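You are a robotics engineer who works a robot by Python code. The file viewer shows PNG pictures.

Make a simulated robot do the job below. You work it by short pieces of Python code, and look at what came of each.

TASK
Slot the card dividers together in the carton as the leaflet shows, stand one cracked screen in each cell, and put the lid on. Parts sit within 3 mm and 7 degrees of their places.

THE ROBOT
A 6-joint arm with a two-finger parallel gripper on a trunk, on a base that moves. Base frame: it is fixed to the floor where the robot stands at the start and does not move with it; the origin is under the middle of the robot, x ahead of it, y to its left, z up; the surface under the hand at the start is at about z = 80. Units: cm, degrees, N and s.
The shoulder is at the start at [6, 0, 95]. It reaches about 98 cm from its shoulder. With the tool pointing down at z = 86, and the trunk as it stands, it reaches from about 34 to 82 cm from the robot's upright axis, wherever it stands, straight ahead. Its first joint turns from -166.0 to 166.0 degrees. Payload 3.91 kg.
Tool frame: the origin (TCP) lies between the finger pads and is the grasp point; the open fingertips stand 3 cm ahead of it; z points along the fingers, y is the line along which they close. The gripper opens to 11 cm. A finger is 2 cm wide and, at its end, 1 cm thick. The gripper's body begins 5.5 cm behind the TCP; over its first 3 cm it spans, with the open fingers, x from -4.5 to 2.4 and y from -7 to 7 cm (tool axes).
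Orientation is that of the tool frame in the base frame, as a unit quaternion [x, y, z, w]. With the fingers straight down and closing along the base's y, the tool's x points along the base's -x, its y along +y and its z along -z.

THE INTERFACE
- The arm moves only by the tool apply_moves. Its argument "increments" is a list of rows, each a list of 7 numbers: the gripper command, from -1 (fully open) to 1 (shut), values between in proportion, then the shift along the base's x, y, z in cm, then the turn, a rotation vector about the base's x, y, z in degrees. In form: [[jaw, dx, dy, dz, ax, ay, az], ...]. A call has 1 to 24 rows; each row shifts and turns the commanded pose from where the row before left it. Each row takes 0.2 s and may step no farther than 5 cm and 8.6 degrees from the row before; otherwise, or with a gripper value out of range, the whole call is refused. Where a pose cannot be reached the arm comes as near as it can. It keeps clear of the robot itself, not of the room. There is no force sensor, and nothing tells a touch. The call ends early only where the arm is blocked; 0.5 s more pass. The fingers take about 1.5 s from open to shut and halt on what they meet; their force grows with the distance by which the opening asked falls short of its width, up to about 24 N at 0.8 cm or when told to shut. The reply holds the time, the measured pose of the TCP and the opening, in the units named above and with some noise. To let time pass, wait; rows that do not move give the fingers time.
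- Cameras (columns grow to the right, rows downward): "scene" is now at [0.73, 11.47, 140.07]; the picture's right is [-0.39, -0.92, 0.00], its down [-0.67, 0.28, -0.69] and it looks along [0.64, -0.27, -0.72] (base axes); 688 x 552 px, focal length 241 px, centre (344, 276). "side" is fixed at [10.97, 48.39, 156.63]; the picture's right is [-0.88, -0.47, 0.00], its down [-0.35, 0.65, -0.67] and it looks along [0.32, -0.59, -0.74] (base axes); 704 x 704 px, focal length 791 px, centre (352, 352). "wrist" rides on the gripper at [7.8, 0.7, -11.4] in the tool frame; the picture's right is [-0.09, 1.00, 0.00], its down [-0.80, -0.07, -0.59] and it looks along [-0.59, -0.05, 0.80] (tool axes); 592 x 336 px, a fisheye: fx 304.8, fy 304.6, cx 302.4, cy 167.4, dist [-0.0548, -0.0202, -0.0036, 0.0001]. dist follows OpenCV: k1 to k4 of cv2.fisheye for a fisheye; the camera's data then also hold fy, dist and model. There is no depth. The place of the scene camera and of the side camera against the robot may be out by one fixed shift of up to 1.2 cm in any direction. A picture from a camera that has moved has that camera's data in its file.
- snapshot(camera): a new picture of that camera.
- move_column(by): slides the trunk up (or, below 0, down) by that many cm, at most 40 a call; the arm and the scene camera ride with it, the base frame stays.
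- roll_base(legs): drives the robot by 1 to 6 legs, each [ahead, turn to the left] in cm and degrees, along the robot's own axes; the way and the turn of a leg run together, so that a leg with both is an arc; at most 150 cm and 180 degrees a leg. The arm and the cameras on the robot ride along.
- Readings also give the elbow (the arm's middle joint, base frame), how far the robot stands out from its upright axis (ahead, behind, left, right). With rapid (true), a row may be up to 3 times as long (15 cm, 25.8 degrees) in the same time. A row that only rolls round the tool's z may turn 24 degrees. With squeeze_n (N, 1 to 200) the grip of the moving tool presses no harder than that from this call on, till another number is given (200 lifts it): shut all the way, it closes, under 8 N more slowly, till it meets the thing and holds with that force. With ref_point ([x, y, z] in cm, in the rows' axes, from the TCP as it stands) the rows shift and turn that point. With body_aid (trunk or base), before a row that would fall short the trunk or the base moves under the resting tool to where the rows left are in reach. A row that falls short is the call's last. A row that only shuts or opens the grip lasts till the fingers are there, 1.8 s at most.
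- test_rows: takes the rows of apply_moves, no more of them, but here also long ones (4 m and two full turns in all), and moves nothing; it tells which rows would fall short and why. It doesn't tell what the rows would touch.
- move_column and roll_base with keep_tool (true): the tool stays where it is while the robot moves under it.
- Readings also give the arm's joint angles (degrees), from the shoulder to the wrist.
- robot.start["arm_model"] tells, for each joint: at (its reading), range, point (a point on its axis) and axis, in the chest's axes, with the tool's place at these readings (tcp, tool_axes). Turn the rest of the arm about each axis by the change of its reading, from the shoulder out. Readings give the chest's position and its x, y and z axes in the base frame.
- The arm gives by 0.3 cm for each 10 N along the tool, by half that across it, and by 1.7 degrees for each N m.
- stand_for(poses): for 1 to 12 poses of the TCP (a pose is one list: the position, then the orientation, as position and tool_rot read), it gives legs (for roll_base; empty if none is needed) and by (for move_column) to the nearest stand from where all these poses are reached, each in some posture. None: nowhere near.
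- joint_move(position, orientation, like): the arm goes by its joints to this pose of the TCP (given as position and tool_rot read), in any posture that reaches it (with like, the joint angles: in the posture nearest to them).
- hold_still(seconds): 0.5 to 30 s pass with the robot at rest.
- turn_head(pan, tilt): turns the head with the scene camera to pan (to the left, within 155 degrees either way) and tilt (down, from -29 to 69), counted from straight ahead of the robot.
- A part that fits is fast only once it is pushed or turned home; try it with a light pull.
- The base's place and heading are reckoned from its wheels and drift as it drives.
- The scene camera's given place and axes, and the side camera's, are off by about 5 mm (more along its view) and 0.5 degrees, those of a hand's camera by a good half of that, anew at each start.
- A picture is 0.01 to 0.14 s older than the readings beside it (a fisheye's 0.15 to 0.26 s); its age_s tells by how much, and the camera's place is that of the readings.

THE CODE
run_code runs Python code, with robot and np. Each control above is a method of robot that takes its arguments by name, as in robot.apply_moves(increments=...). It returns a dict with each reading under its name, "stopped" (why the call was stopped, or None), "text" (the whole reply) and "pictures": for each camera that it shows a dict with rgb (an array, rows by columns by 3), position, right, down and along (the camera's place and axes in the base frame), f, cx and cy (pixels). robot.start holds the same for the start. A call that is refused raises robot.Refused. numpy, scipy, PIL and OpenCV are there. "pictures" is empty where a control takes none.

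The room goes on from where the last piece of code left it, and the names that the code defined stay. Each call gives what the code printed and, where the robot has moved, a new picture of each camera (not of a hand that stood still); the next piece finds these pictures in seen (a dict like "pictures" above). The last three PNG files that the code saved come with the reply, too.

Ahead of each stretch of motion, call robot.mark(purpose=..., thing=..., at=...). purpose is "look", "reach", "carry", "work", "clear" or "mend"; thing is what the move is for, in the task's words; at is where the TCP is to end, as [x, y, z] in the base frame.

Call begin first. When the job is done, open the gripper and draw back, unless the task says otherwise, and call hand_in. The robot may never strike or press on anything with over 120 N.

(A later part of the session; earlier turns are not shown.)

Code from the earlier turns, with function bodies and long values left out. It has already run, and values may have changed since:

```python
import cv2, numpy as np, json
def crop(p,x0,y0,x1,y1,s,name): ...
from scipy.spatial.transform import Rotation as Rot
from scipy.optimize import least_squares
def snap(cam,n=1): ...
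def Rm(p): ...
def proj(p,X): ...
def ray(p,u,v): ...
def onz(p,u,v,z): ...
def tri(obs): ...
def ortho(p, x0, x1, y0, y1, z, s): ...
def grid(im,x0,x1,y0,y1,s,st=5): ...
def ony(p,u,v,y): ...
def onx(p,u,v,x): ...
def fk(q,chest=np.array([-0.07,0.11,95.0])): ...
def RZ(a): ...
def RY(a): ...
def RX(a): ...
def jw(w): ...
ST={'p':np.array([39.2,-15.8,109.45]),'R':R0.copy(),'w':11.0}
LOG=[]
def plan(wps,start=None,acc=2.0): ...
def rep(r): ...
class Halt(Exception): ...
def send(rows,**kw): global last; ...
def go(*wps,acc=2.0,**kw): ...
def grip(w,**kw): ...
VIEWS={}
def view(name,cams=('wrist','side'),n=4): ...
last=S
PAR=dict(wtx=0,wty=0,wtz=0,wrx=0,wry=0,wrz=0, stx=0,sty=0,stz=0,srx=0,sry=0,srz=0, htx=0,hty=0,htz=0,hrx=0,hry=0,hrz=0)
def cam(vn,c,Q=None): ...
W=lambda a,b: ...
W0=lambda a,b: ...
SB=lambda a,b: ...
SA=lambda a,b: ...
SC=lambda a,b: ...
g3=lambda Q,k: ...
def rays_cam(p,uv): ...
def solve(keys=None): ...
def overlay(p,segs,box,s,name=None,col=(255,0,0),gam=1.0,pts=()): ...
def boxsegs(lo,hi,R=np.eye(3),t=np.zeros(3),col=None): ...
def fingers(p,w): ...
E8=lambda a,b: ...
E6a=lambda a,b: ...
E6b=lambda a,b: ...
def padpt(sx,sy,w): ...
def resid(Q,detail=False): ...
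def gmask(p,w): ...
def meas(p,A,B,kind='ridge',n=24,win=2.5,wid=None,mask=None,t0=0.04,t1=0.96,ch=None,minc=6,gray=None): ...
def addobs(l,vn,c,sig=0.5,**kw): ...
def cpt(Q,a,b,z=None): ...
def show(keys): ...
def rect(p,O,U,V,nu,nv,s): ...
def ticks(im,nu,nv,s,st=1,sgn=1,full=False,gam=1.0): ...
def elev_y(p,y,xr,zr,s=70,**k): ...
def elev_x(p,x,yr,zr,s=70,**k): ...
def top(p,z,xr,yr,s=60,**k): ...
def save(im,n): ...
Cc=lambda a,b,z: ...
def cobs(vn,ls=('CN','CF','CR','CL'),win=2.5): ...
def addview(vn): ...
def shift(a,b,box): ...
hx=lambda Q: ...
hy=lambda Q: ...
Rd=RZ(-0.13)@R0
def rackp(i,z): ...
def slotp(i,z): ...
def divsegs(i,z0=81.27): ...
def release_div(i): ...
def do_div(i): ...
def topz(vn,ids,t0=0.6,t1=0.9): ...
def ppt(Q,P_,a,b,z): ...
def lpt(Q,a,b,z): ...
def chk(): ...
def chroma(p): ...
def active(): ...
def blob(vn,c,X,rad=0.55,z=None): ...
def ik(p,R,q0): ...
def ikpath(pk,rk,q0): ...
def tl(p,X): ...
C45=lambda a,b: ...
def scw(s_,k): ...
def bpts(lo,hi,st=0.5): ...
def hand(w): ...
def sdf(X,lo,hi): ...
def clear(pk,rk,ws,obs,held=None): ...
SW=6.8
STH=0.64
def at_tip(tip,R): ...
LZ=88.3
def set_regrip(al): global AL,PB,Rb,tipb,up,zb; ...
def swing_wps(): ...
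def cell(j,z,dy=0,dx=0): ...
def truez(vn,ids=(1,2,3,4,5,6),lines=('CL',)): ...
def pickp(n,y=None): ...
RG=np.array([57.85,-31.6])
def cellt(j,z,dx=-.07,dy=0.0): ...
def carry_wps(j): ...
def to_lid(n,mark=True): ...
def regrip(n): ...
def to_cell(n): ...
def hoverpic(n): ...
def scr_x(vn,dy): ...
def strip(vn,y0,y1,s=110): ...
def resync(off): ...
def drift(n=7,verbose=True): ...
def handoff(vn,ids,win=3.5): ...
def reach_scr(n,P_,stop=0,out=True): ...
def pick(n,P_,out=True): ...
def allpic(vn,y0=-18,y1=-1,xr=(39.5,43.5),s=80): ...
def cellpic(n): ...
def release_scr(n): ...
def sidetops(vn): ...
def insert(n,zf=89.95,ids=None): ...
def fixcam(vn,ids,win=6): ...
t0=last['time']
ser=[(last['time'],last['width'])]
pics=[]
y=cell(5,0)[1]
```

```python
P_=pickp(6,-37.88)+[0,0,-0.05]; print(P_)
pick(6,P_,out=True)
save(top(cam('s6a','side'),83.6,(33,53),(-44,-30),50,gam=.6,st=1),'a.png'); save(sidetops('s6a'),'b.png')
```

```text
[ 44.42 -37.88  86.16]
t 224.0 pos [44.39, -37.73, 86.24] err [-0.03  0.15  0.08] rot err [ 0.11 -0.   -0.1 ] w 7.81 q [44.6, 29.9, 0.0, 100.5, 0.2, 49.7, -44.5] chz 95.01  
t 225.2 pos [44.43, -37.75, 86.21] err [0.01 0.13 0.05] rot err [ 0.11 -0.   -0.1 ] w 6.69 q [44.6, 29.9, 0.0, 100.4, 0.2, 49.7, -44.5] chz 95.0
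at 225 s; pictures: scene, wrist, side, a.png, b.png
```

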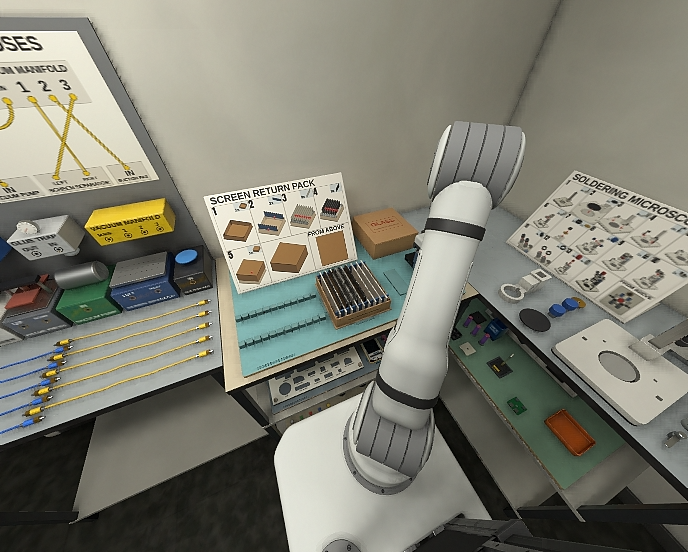

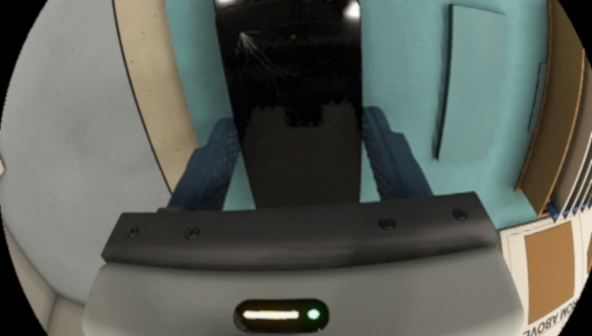

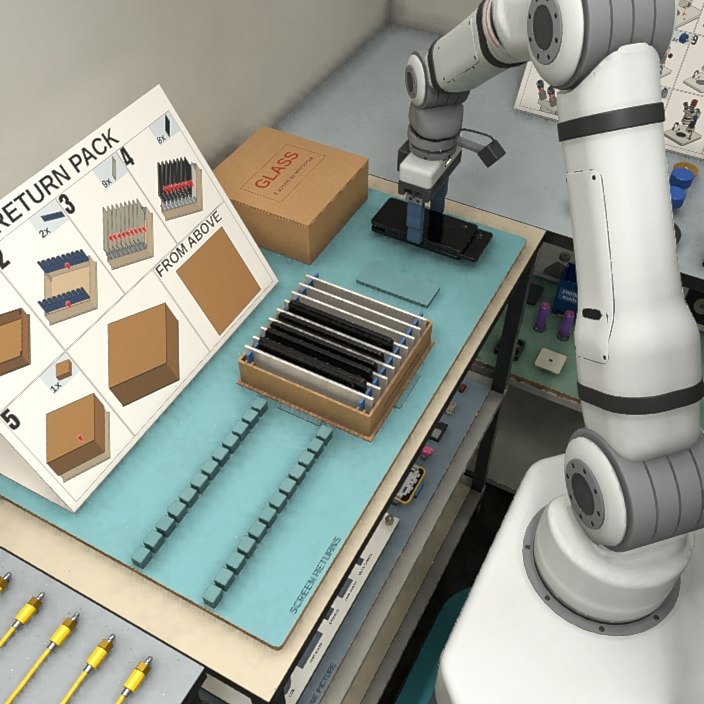

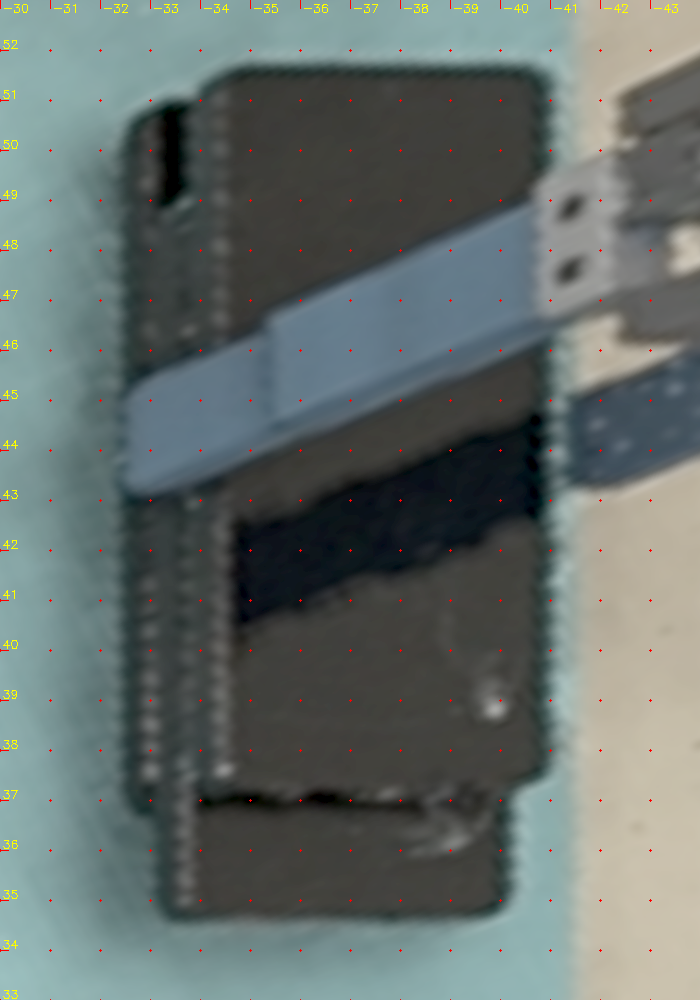

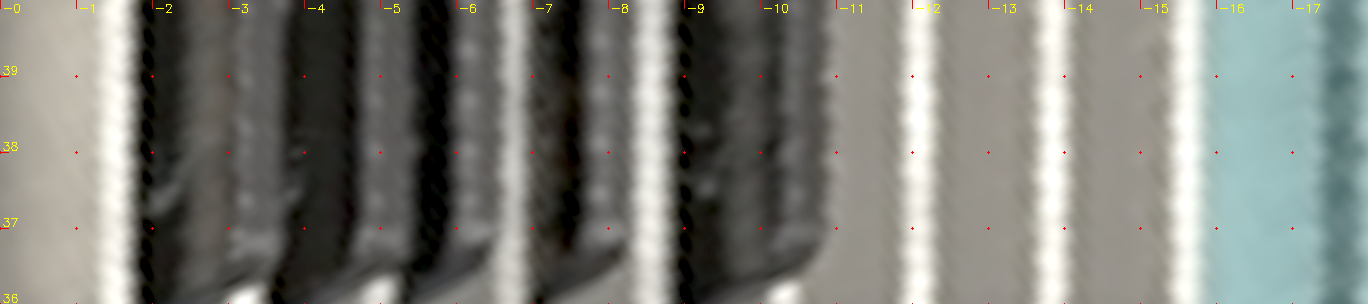

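```python
to_lid(6)
save(crop(cam('s6g','side')['rgb'],(200,100,520,300),4) if False else top(cam('s6g','side'),83.0,(33,53),(-44,-30),40,gam=.6,st=1),'a.png')
regrip(6); to_cell(6)
save(hoverpic(6),'b.png'); print(handoff('s6j',[1,2,6,7,8,9],win=6))
```

```text
t 229.1 pos [57.85, -31.38, 91.51] err [0.   0.22 0.01] rot err [0.24 0.08 0.16] w 0.02 q [31.3, 35.1, 0.0, 82.0, 0.2, 63.0, 58.4] chz 95.01  
Traceback (most recent call last):
  File "code73", line 1, in <module>
    to_lid(6)
    ~~~~~~^^^
  File "code49", line 13, in to_lid
    assert 6.5<last['width']<6.9
           ^^^^^^^^^^^^^^^^^^^^^
AssertionError
at 229 s; pictures: scene, wrist, side
```

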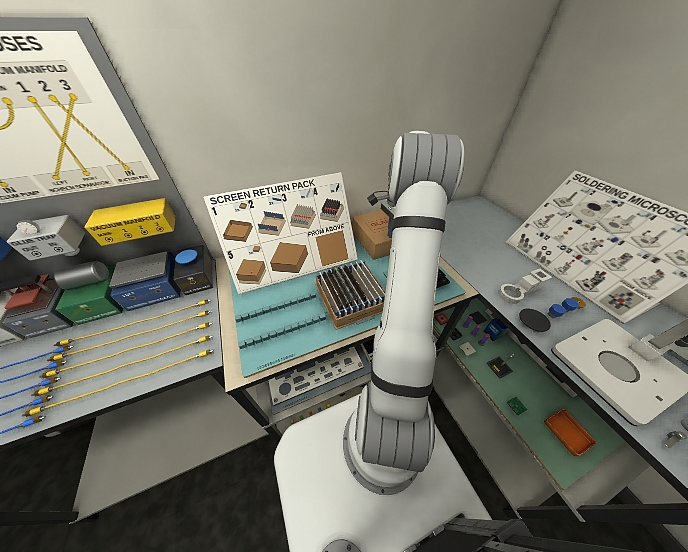

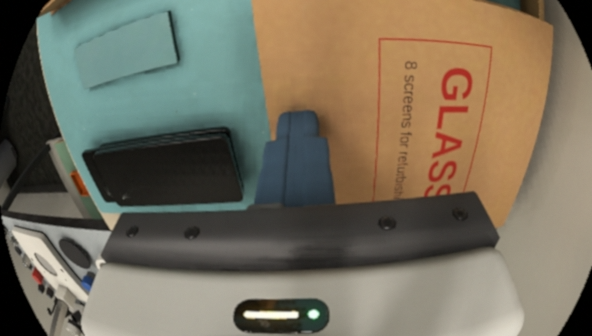

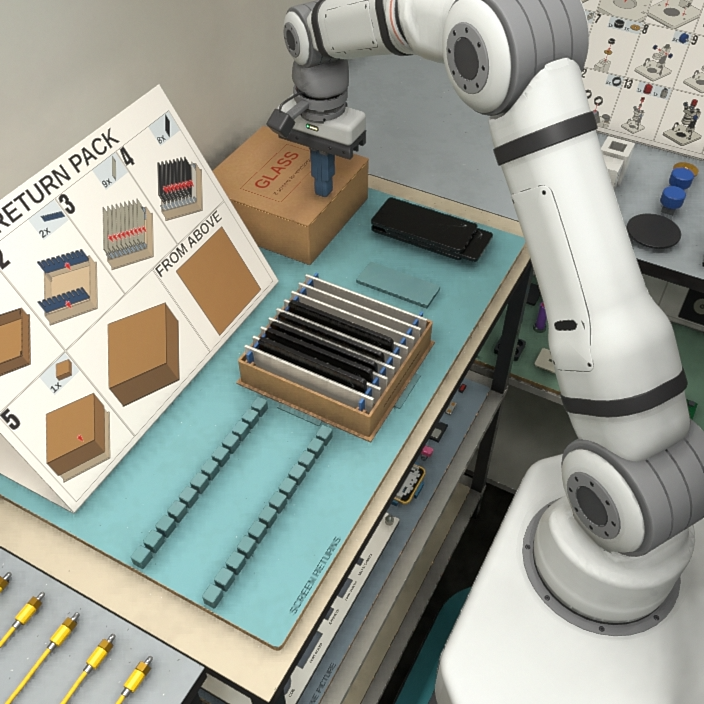

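```python
view('s6x',n=4); addview('s6x')
a=top(cam('s6a','side'),83.6,(33,53),(-44,-30),45,gam=.6,st=1); b=top(cam('s6x','side'),83.6,(33,53),(-44,-30),45,gam=.6,st=1)
save(np.hstack([np.array(a),np.array(b)]),'a.png')
ims=[]
for vn,yy in [('s2a',-25.95),('s3a',-25.95),('s4a',-25.95),('s5a',-37.85),('s6a',-37.88)]:
    if vn in VIEWS:
        c=VIEWS[vn]['cmd']['p']; print(vn,c,VIEWS[vn]['rd']['position'])
        ims.append(np.array(elev_y(cam(vn,'side'),yy+3.9+1.1,(c[0]-2,c[0]+2),(c[2]-5,c[2]+1),70,gam=.6,st=.5)))
save(np.hstack(ims),'b.png')
```

```text
s2a [ 44.42 -25.95  86.21] [44.3, -25.8, 86.08]
s3a [ 42.25 -25.95  85.58] [42.35, -25.91, 85.43]
s4a [ 44.42 -25.95  84.89] [44.51, -25.99, 84.85]
s5a [ 42.25 -37.85  86.8 ] [42.36, -37.82, 86.8]
s6a [ 44.42 -37.88  86.16] [44.39, -37.73, 86.24]
at 229 s; pictures: a.png, b.png
```

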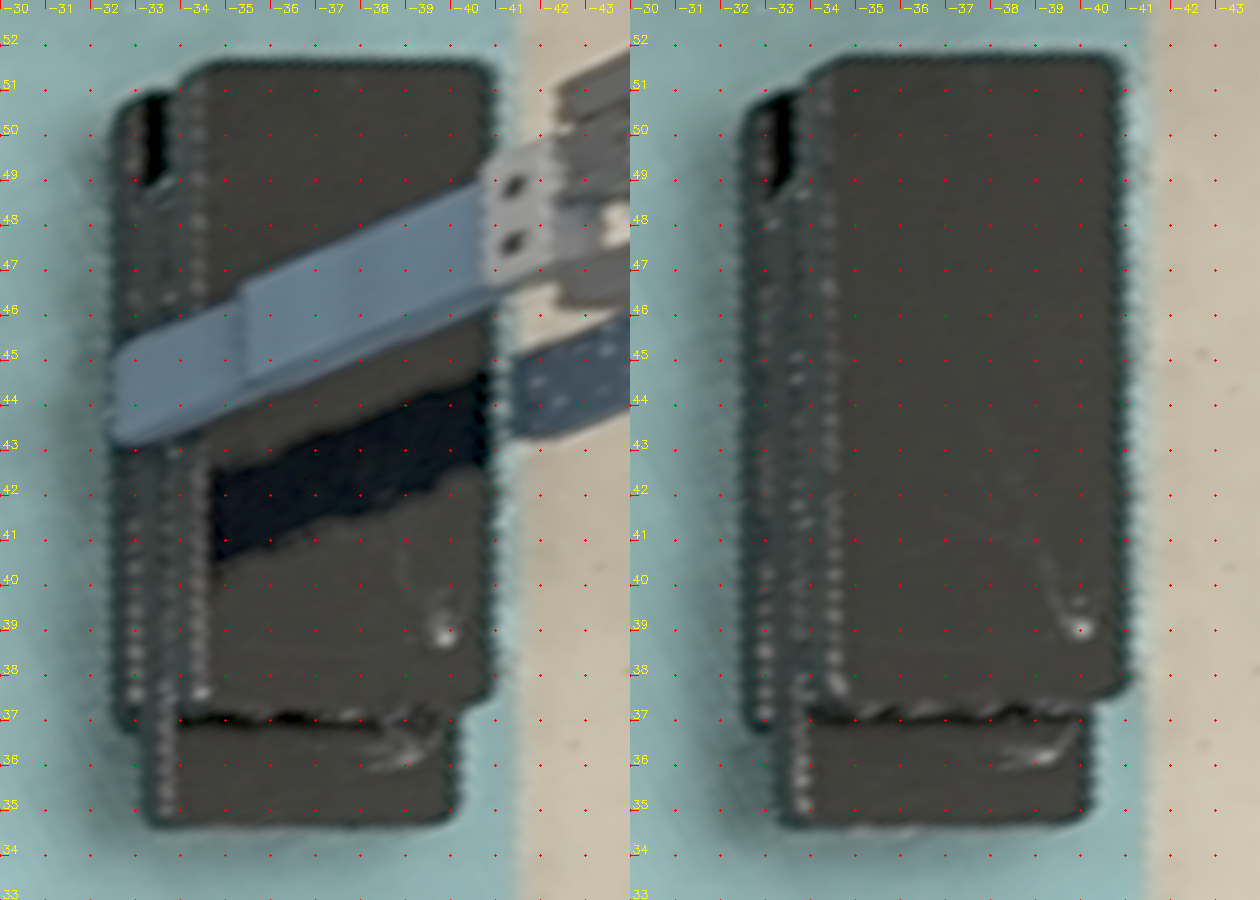

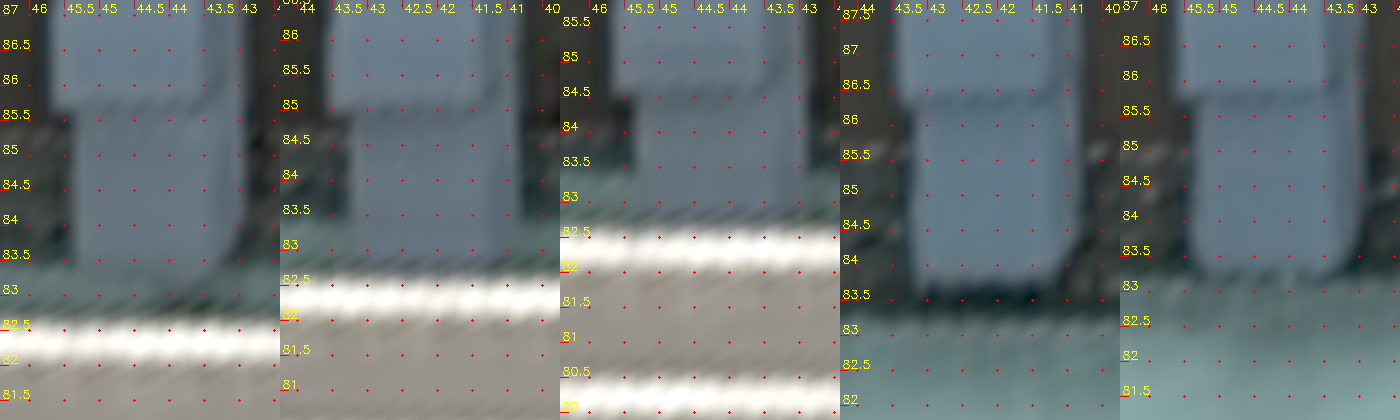

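```python
P_=np.array([44.55,-37.95,86.0])
robot.mark(purpose='mend',thing='cracked screen 6: slipped on the pile, take it again',at=P_.tolist())
go(dict(p=[57.0,-32.0,93.2],v=2,r=1.2),dict(p=[P_[0]+.3,P_[1]+.1,92.5],R=Rd,w=7.8,r=2.0),dict(p=P_+[0,0,1.3],v=2.2,r=.1),dict(p=P_,v=0.9))
view('s6a',n=3); addview('s6a')
ims=[]
for vn,yy in [('s2a',-25.95),('s5a',-37.85),('s6a',-37.88)]:
    c=VIEWS[vn]['cmd']['p']; zt={'s2a':83.615,'s5a':84.25,'s6a':83.615}[vn]
    ims.append(np.array(elev_y(cam(vn,'side'),yy+3.9+1.1,(c[0]-2,c[0]+2),(zt-2,zt+4),90,gam=.6,st=.5)))
save(np.hstack(ims),'b.png')
```

```text
t 233.1 pos [44.53, -37.82, 85.92] err [-0.02  0.13 -0.08] rot err [ 0.34 -0.11 -0.1 ] w 7.75 q [44.5, 30.3, 0.0, 100.1, 0.4, 49.6, -44.5] chz 95.01
at 233 s; pictures: scene, wrist, side, b.png
```

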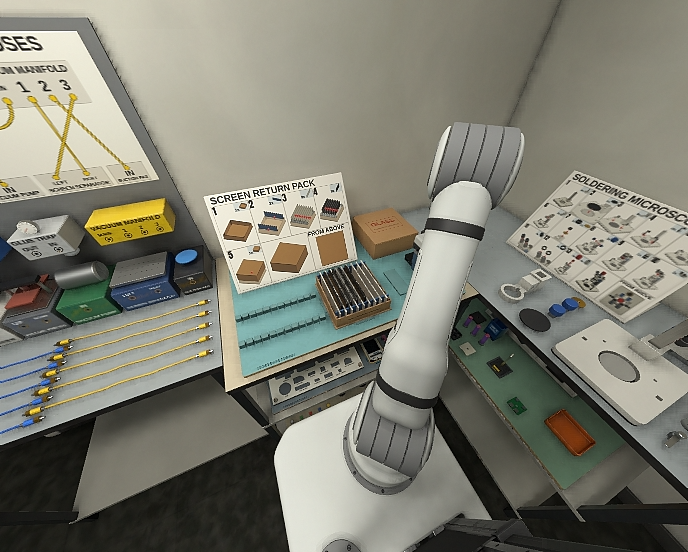

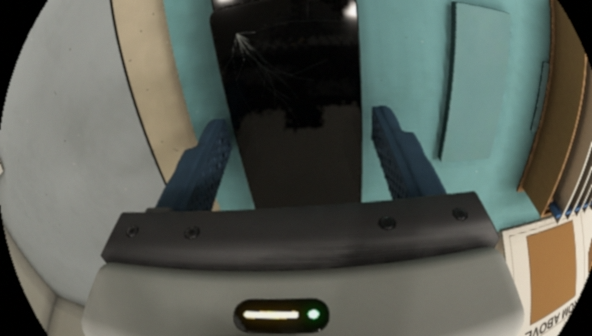

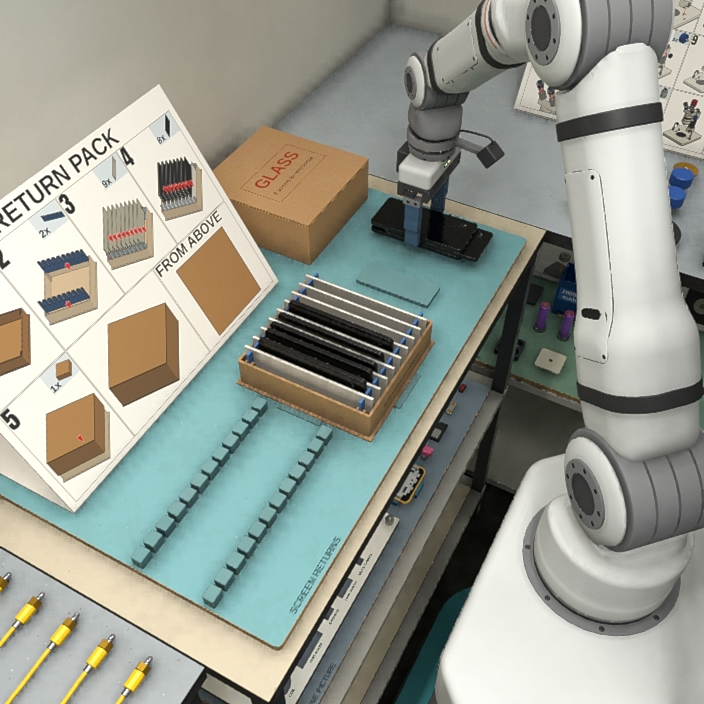

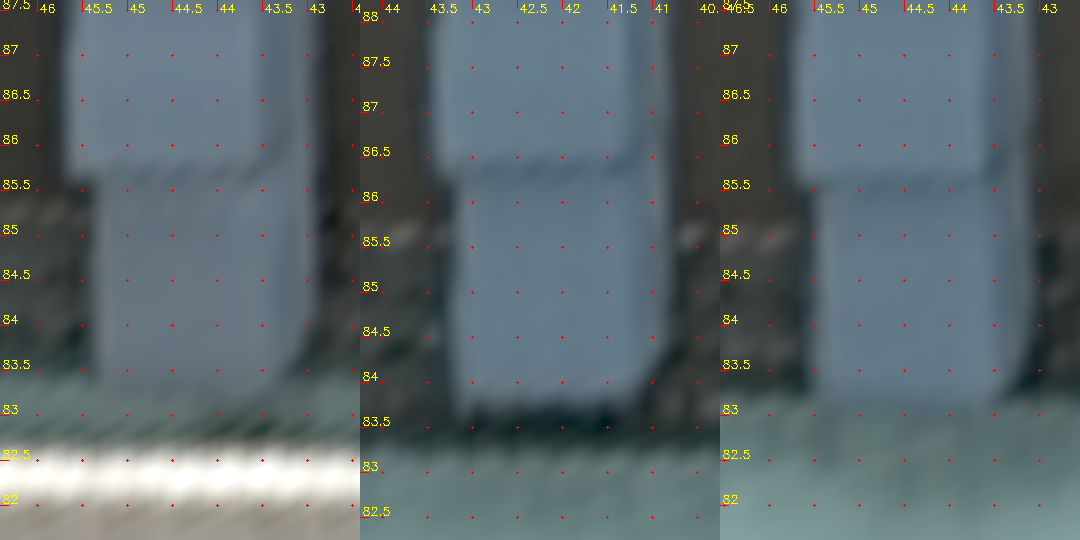

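```python
grip(0,squeeze_n=16); assert 6.5<last['width']<6.9
robot.mark(purpose='carry',thing='cracked screen 6: to the lid edge for a regrip',at=[RG[0],RG[1],91.5])
go(dict(p=ST['p']+[0,0,2.2],v=1.2))
view('s6b',n=3); addview('s6b')
save(elev_y(cam('s6b','side'),-34.4,(33,54),(80,89),60,gam=.55,st=1),'a.png')
```

```text
t 234.0 pos [44.6, -37.87, 86.04] err [0.05 0.08 0.04] rot err [ 0.23 -0.11 -0.1 ] w 6.71 q [44.5, 30.3, 0.0, 100.1, 0.3, 49.7, -44.5] chz 95.01  
t 235.1 pos [44.59, -37.89, 88.27] err [0.04 0.06 0.07] rot err [ 0.34 -0.11 -0.1 ] w 6.71 q [44.5, 28.5, 0.0, 99.1, 0.3, 52.5, -44.5] chz 95.0
at 235 s; pictures: scene, wrist, side, a.png
```

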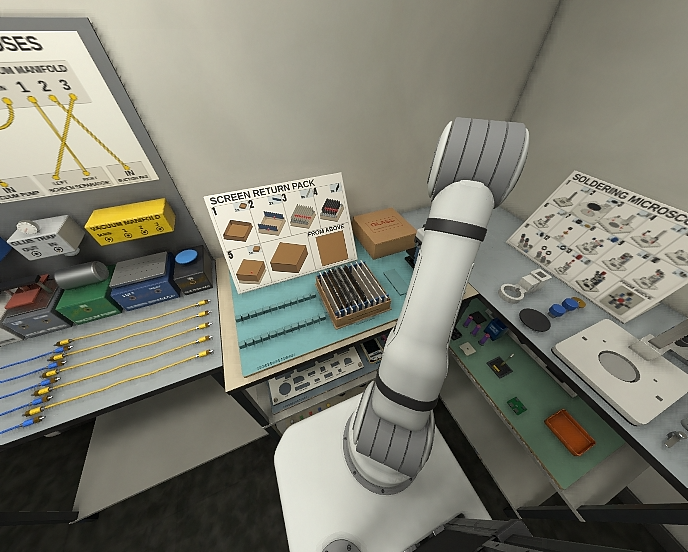

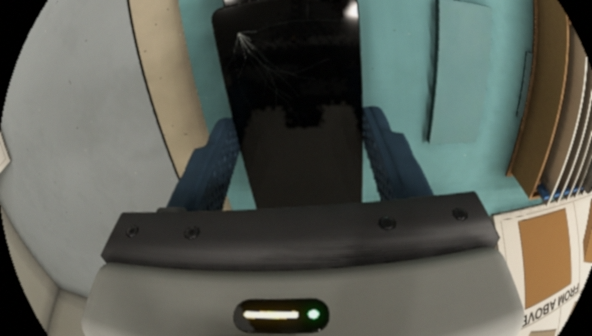

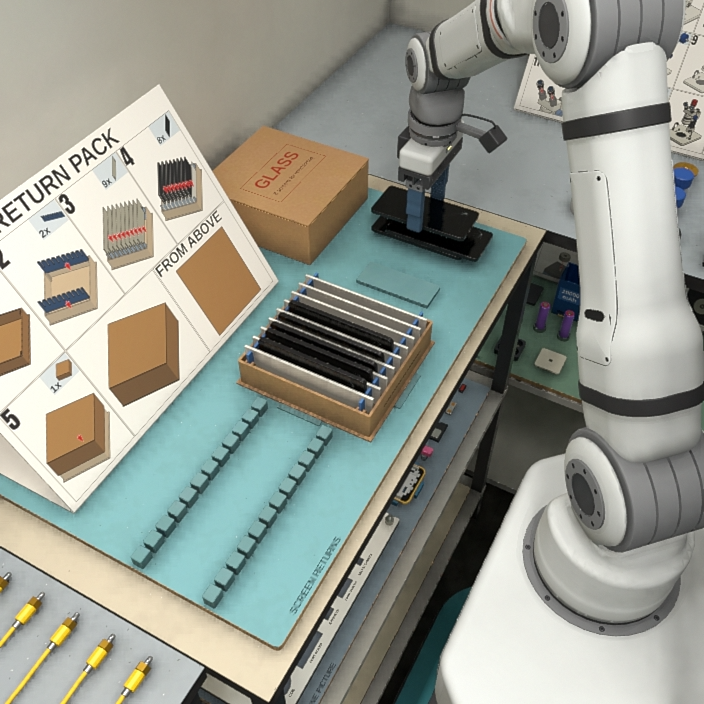

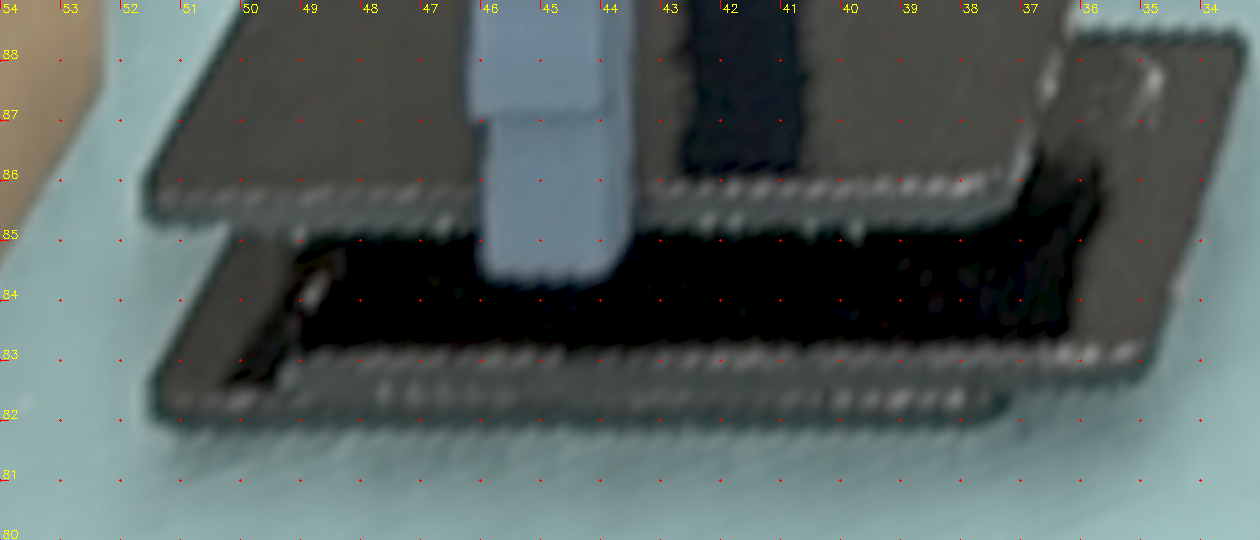

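```python
to_lid(6,False); regrip(6); to_cell(6)
save(hoverpic(6),'b.png'); print(handoff('s6j',[1,2,6,7,8,9],win=6), handoff('s6j',[1,2],win=6)); save(allpic('s6j'),'a.png')
```

```text
t 238.8 pos [57.82, -31.48, 91.6] err [-0.03  0.12  0.1 ] rot err [-0.16  0.16  0.16] w 6.71 q [31.2, 35.0, 0.0, 82.2, -0.2, 62.7, 58.8] chz 95.01  
t 239.6 pos [57.83, -31.53, 91.57] err [-0.02  0.07  0.07] rot err [-0.16  0.16  0.16] w 7.72 q [31.2, 35.1, 0.0, 82.1, -0.2, 62.7, 58.8] chz 95.01  
t 242.8 pos [52.62, -31.42, 89.7] err [0.03 0.18 0.09] rot err [-0.07 -0.25 -0.17] w 3.51 q [50.2, 34.4, 0.0, 127.2, 126.9, 72.3, -75.5] chz 95.0  
t 244.7 pos [52.64, -31.43, 89.55] err [ 0.05  0.17 -0.06] rot err [-0.18 -0.14 -0.16] w 0.59 q [50.2, 34.4, 0.0, 127.3, 126.8, 72.2, -75.5] chz 95.0  
t 249.0 pos [43.55, -12.58, 95.96] err [-0.09  0.19 -0.04] rot err [0.03 0.11 0.02] w 0.0 q [19.6, 5.2, 0.0, 119.7, 2.2, 55.7, -20.7] chz 95.01  
Traceback (most recent call last):
  File "code77", line 1, in <module>
    to_lid(6,False); regrip(6); to_cell(6)
                                ~~~~~~~^^^
  File "code49", line 23, in to_cell
    go(*carry_wps(n)); assert 0.45<last['width']<0.8
                              ^^^^^^^^^^^^^^^^^^^^^^
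AssertionError
at 249 s; pictures: scene, wrist, side
```

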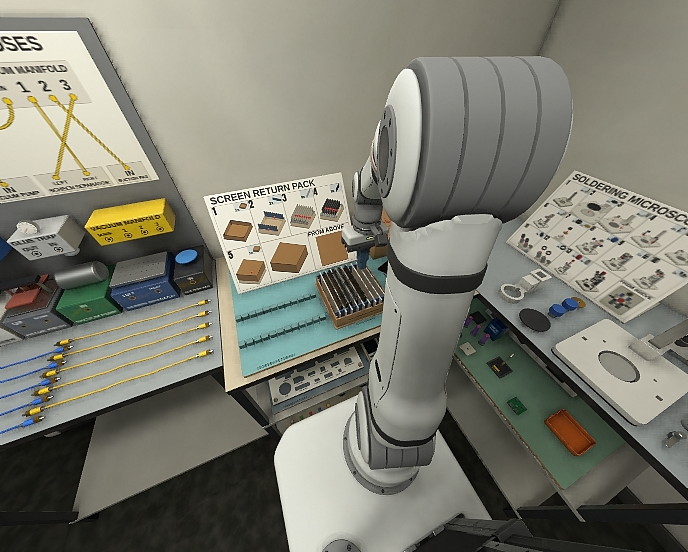

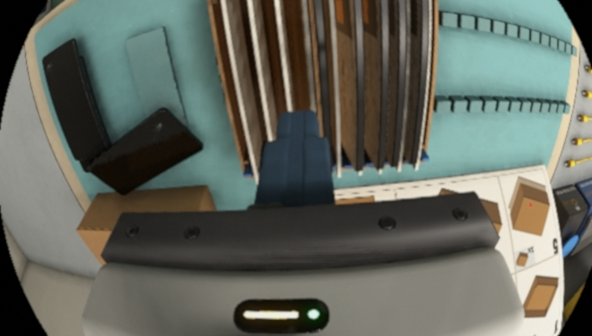

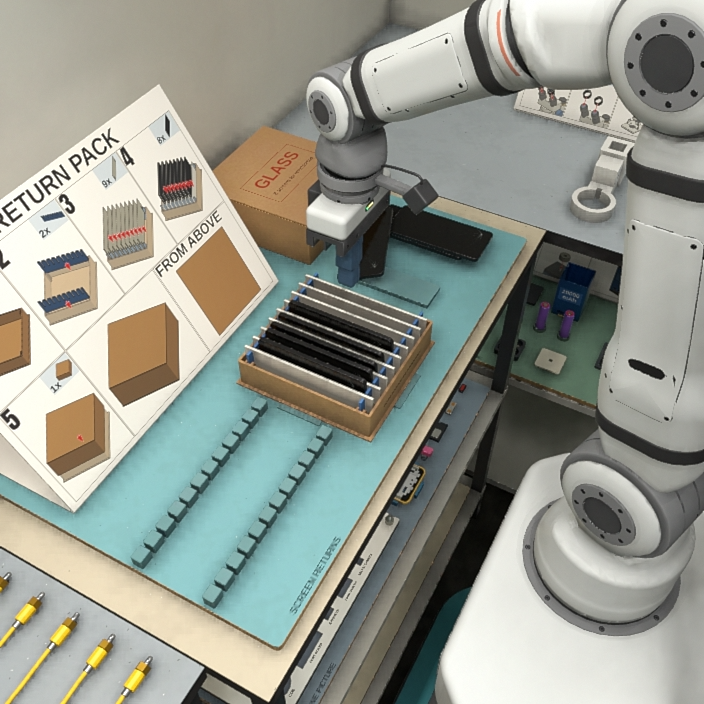

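```python
view('s6y',cams=('wrist','side','scene'),n=4); addview('s6y'); fixcam('s6y',[1,2,3,6,7,9])
save(top(cam('s6y','wrist'),82.3,(33,62),(-46,-18),40,gam=.6,st=1),'a.png')
ims=[]
for vn in ['s5h','s6h']:
    ims.append(np.array(top(cam(vn,'wrist'),88.9,(51,63),(-41,-22),35,gam=.6,st=1)))
save(np.hstack(ims),'b.png')
ims=[]
for vn in ['s4h','s5h','s6h']:
    ims.append(np.array(top(cam(vn,'side'),88.9,(50,63),(-41,-22),30,gam=.6,st=1)))
save(np.hstack(ims),'c.png')
```

```text
s6y off [ 0.1  -0.08] 6
at 249 s; pictures: a.png, b.png, c.png
```

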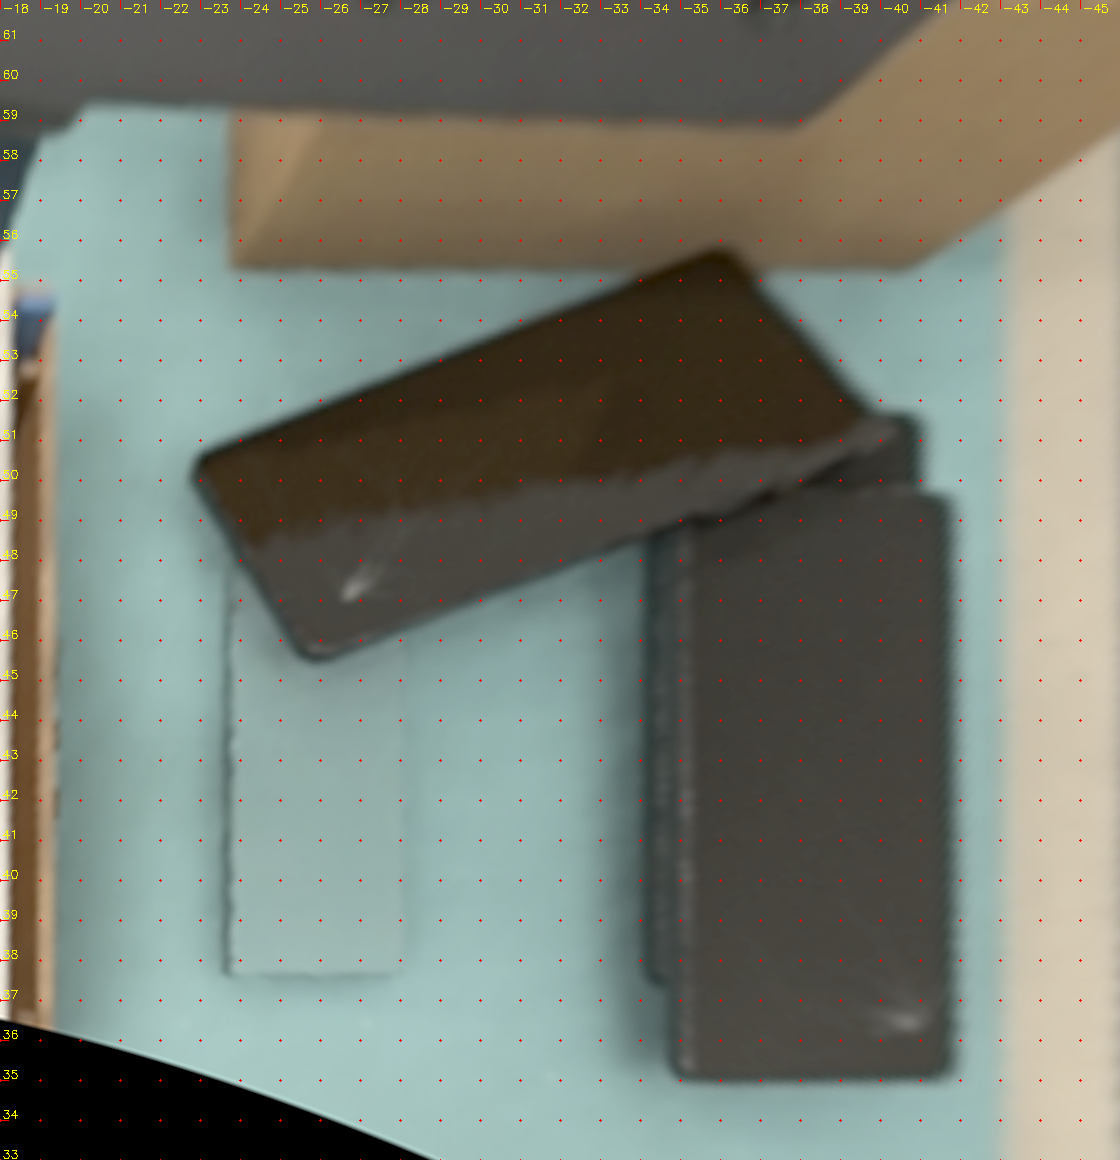

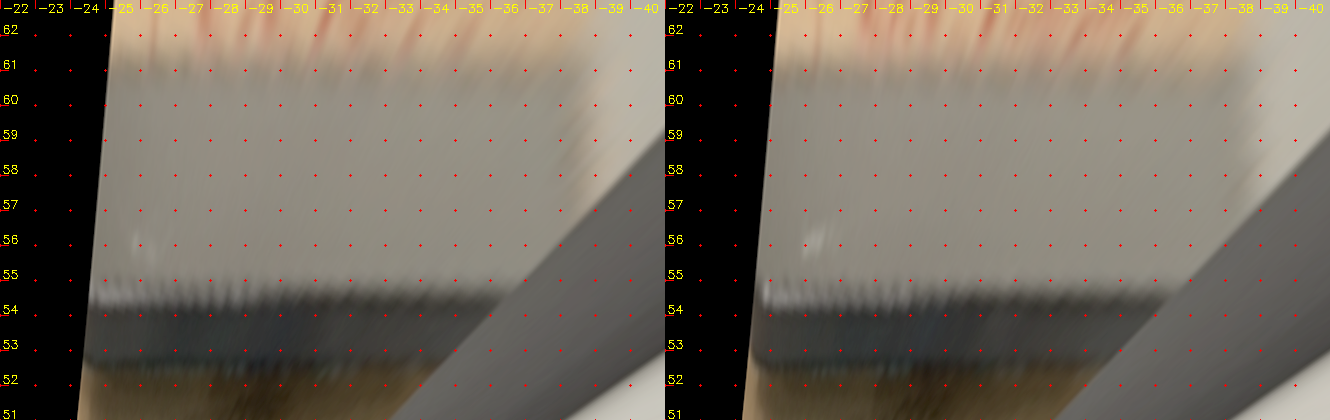

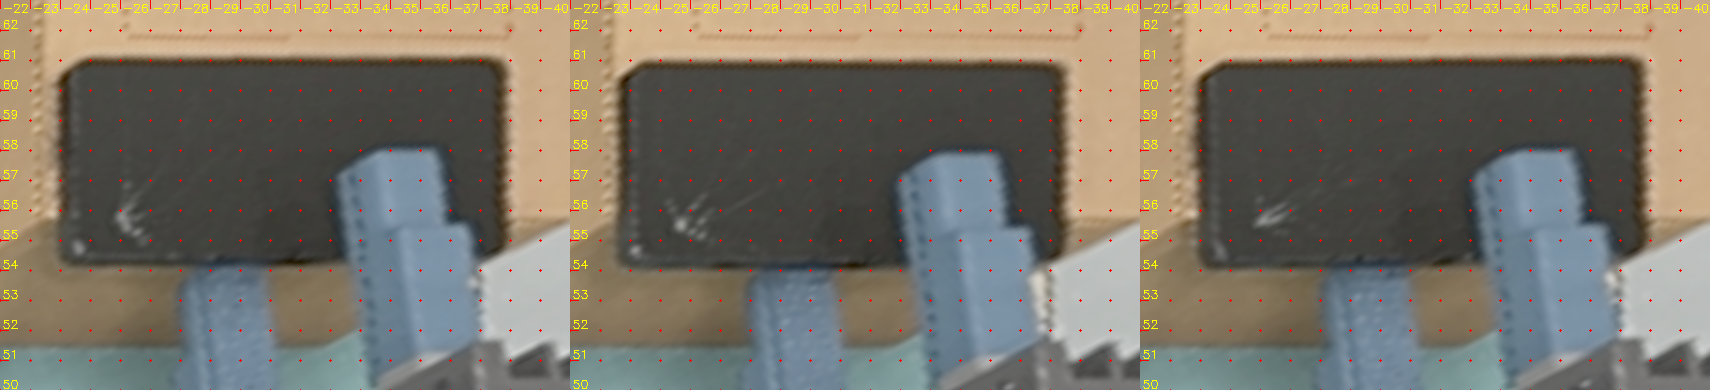

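```python
pw=cam('s6y','wrist'); ps=cam('s6y','side')
overlay(pw,[],(30,10,230,210),6,'a.png',gam=.55); overlay(ps,[],(300,180,500,320),6,'b.png',gam=.55)
print(SW,STH,LZ)
```

```text
6.8 0.64 88.3
at 249 s; pictures: a.png, b.png
```

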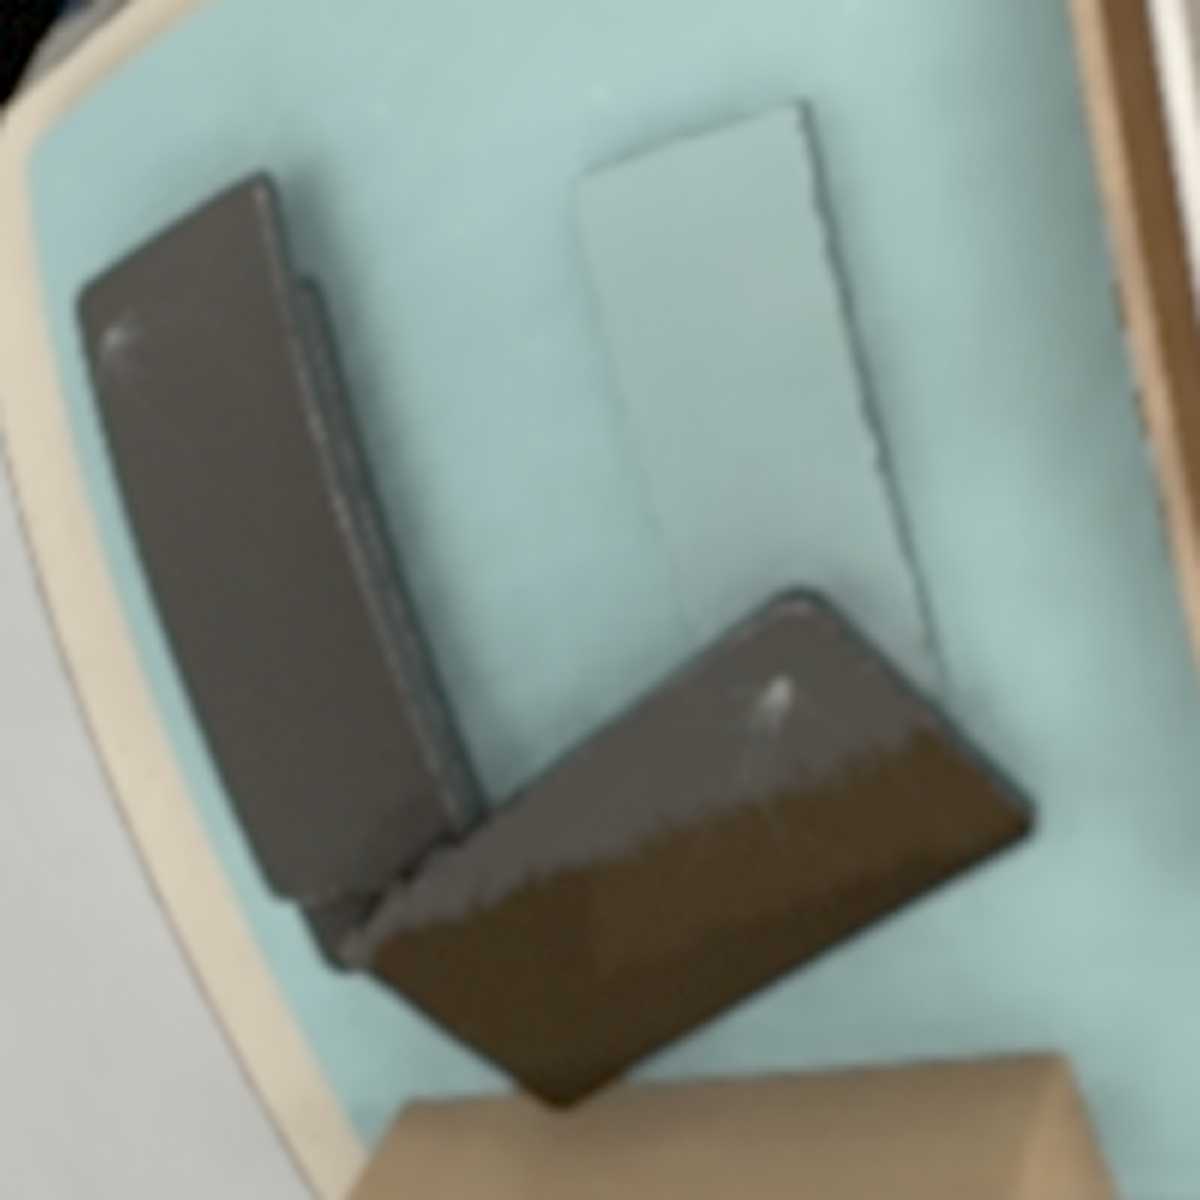

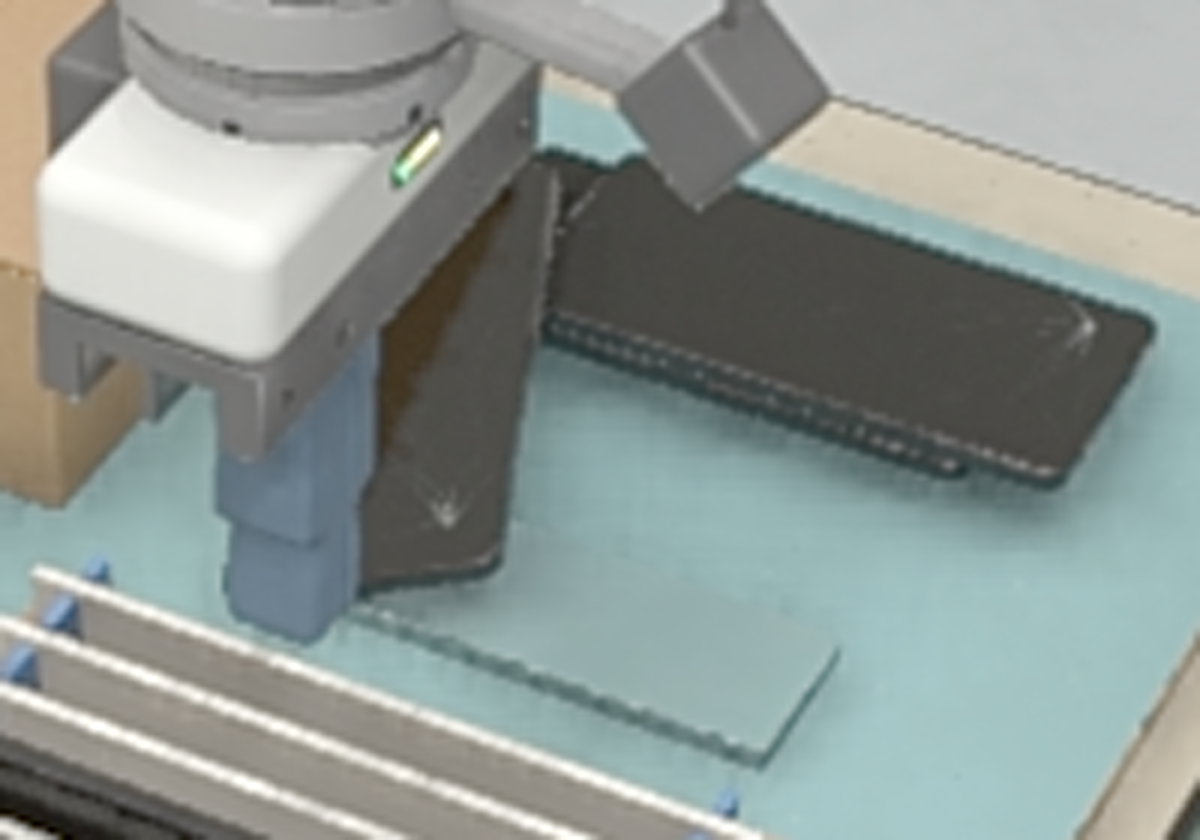

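```python
from scipy.spatial import ConvexHull
def cpx(X,Y,o,s=6): return ((X+.5)/s-.5+o[0],(Y+.5)/s-.5+o[1])
HB=np.array([7.2,3.4,.32]); SG=np.array([[a,b,c] for a in(-1,1) for b in(-1,1) for c in(-1,1)])
def pose6(x): return Rot.from_euler('ZYX',x[3:],degrees=True).as_matrix(),x[:3]
def sil_res(x,p,uv):
    R,t=pose6(x); V=(SG*HB)@R.T+t-p['position']; a=(t-p['position']); a/=np.linalg.norm(a); e1=np.cross(a,[0,0,1.]); e1/=np.linalg.norm(e1); e2=np.cross(a,e1)
    f=lambda D:np.c_[D@e1/(D@a),D@e2/(D@a)]
    H=ConvexHull(f(V)).equations; D=np.array([ray(p,u,v) for u,v in uv])
    return (f(D)@H[:,:2].T+H[:,2]).max(1)*p['f']
W0=[cpx(X,Y,(30,10)) for X,Y in [(840,612),(930,700),(1015,785),(1010,848),(800,972),(600,1090),(520,1085),(400,995),(500,800),(620,715),(750,618)]]
S0=[cpx(X,Y,(300,180)) for X,Y in [(380,595),(470,583),(508,530),(525,430),(538,350)]]
def f(x,Wp,Sp): return np.r_[sil_res(x,pw,Wp),sil_res(x,ps,Sp)]
r=least_squares(f,[50.8,-31,82.8,-70,-5,-15],args=(W0,S0)); print(r.x,np.round(r.fun,1))
x6=r.x; R6,t6=pose6(x6)
for s_ in SG: print(s_,np.round(R6@(s_*HB)+t6,2))
overlay(pw,boxsegs(-HB,HB,R6,t6,col=(255,0,0)),(30,60,230,210),6,'a.png',gam=.55); overlay(ps,boxsegs(-HB,HB,R6,t6,col=(255,0,0)),(300,180,500,320),6,'b.png',gam=.55)
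```

```text
[ 50.89 -31.27  81.88 -69.64  -2.09 -18.14] [ 0.3  0.2 -0.4 -0.9  0.2  0.3  0.3 -0.6  0.  -1.1 -0.6 -0.3 -0.2  0.5  0.6  0.6]
[-1 -1 -1] [ 45.26 -25.66  82.37]
[-1 -1  1] [ 45.44 -25.57  82.98]
[-1  1 -1] [ 51.34 -23.48  80.26]
[-1  1  1] [ 51.52 -23.39  80.87]
[ 1 -1 -1] [ 50.26 -39.15  82.9 ]
[ 1 -1  1] [ 50.44 -39.06  83.51]
[ 1  1 -1] [ 56.35 -36.97  80.78]
[1 1 1] [ 56.53 -36.88  81.39]
at 249 s; pictures: a.png, b.png
```

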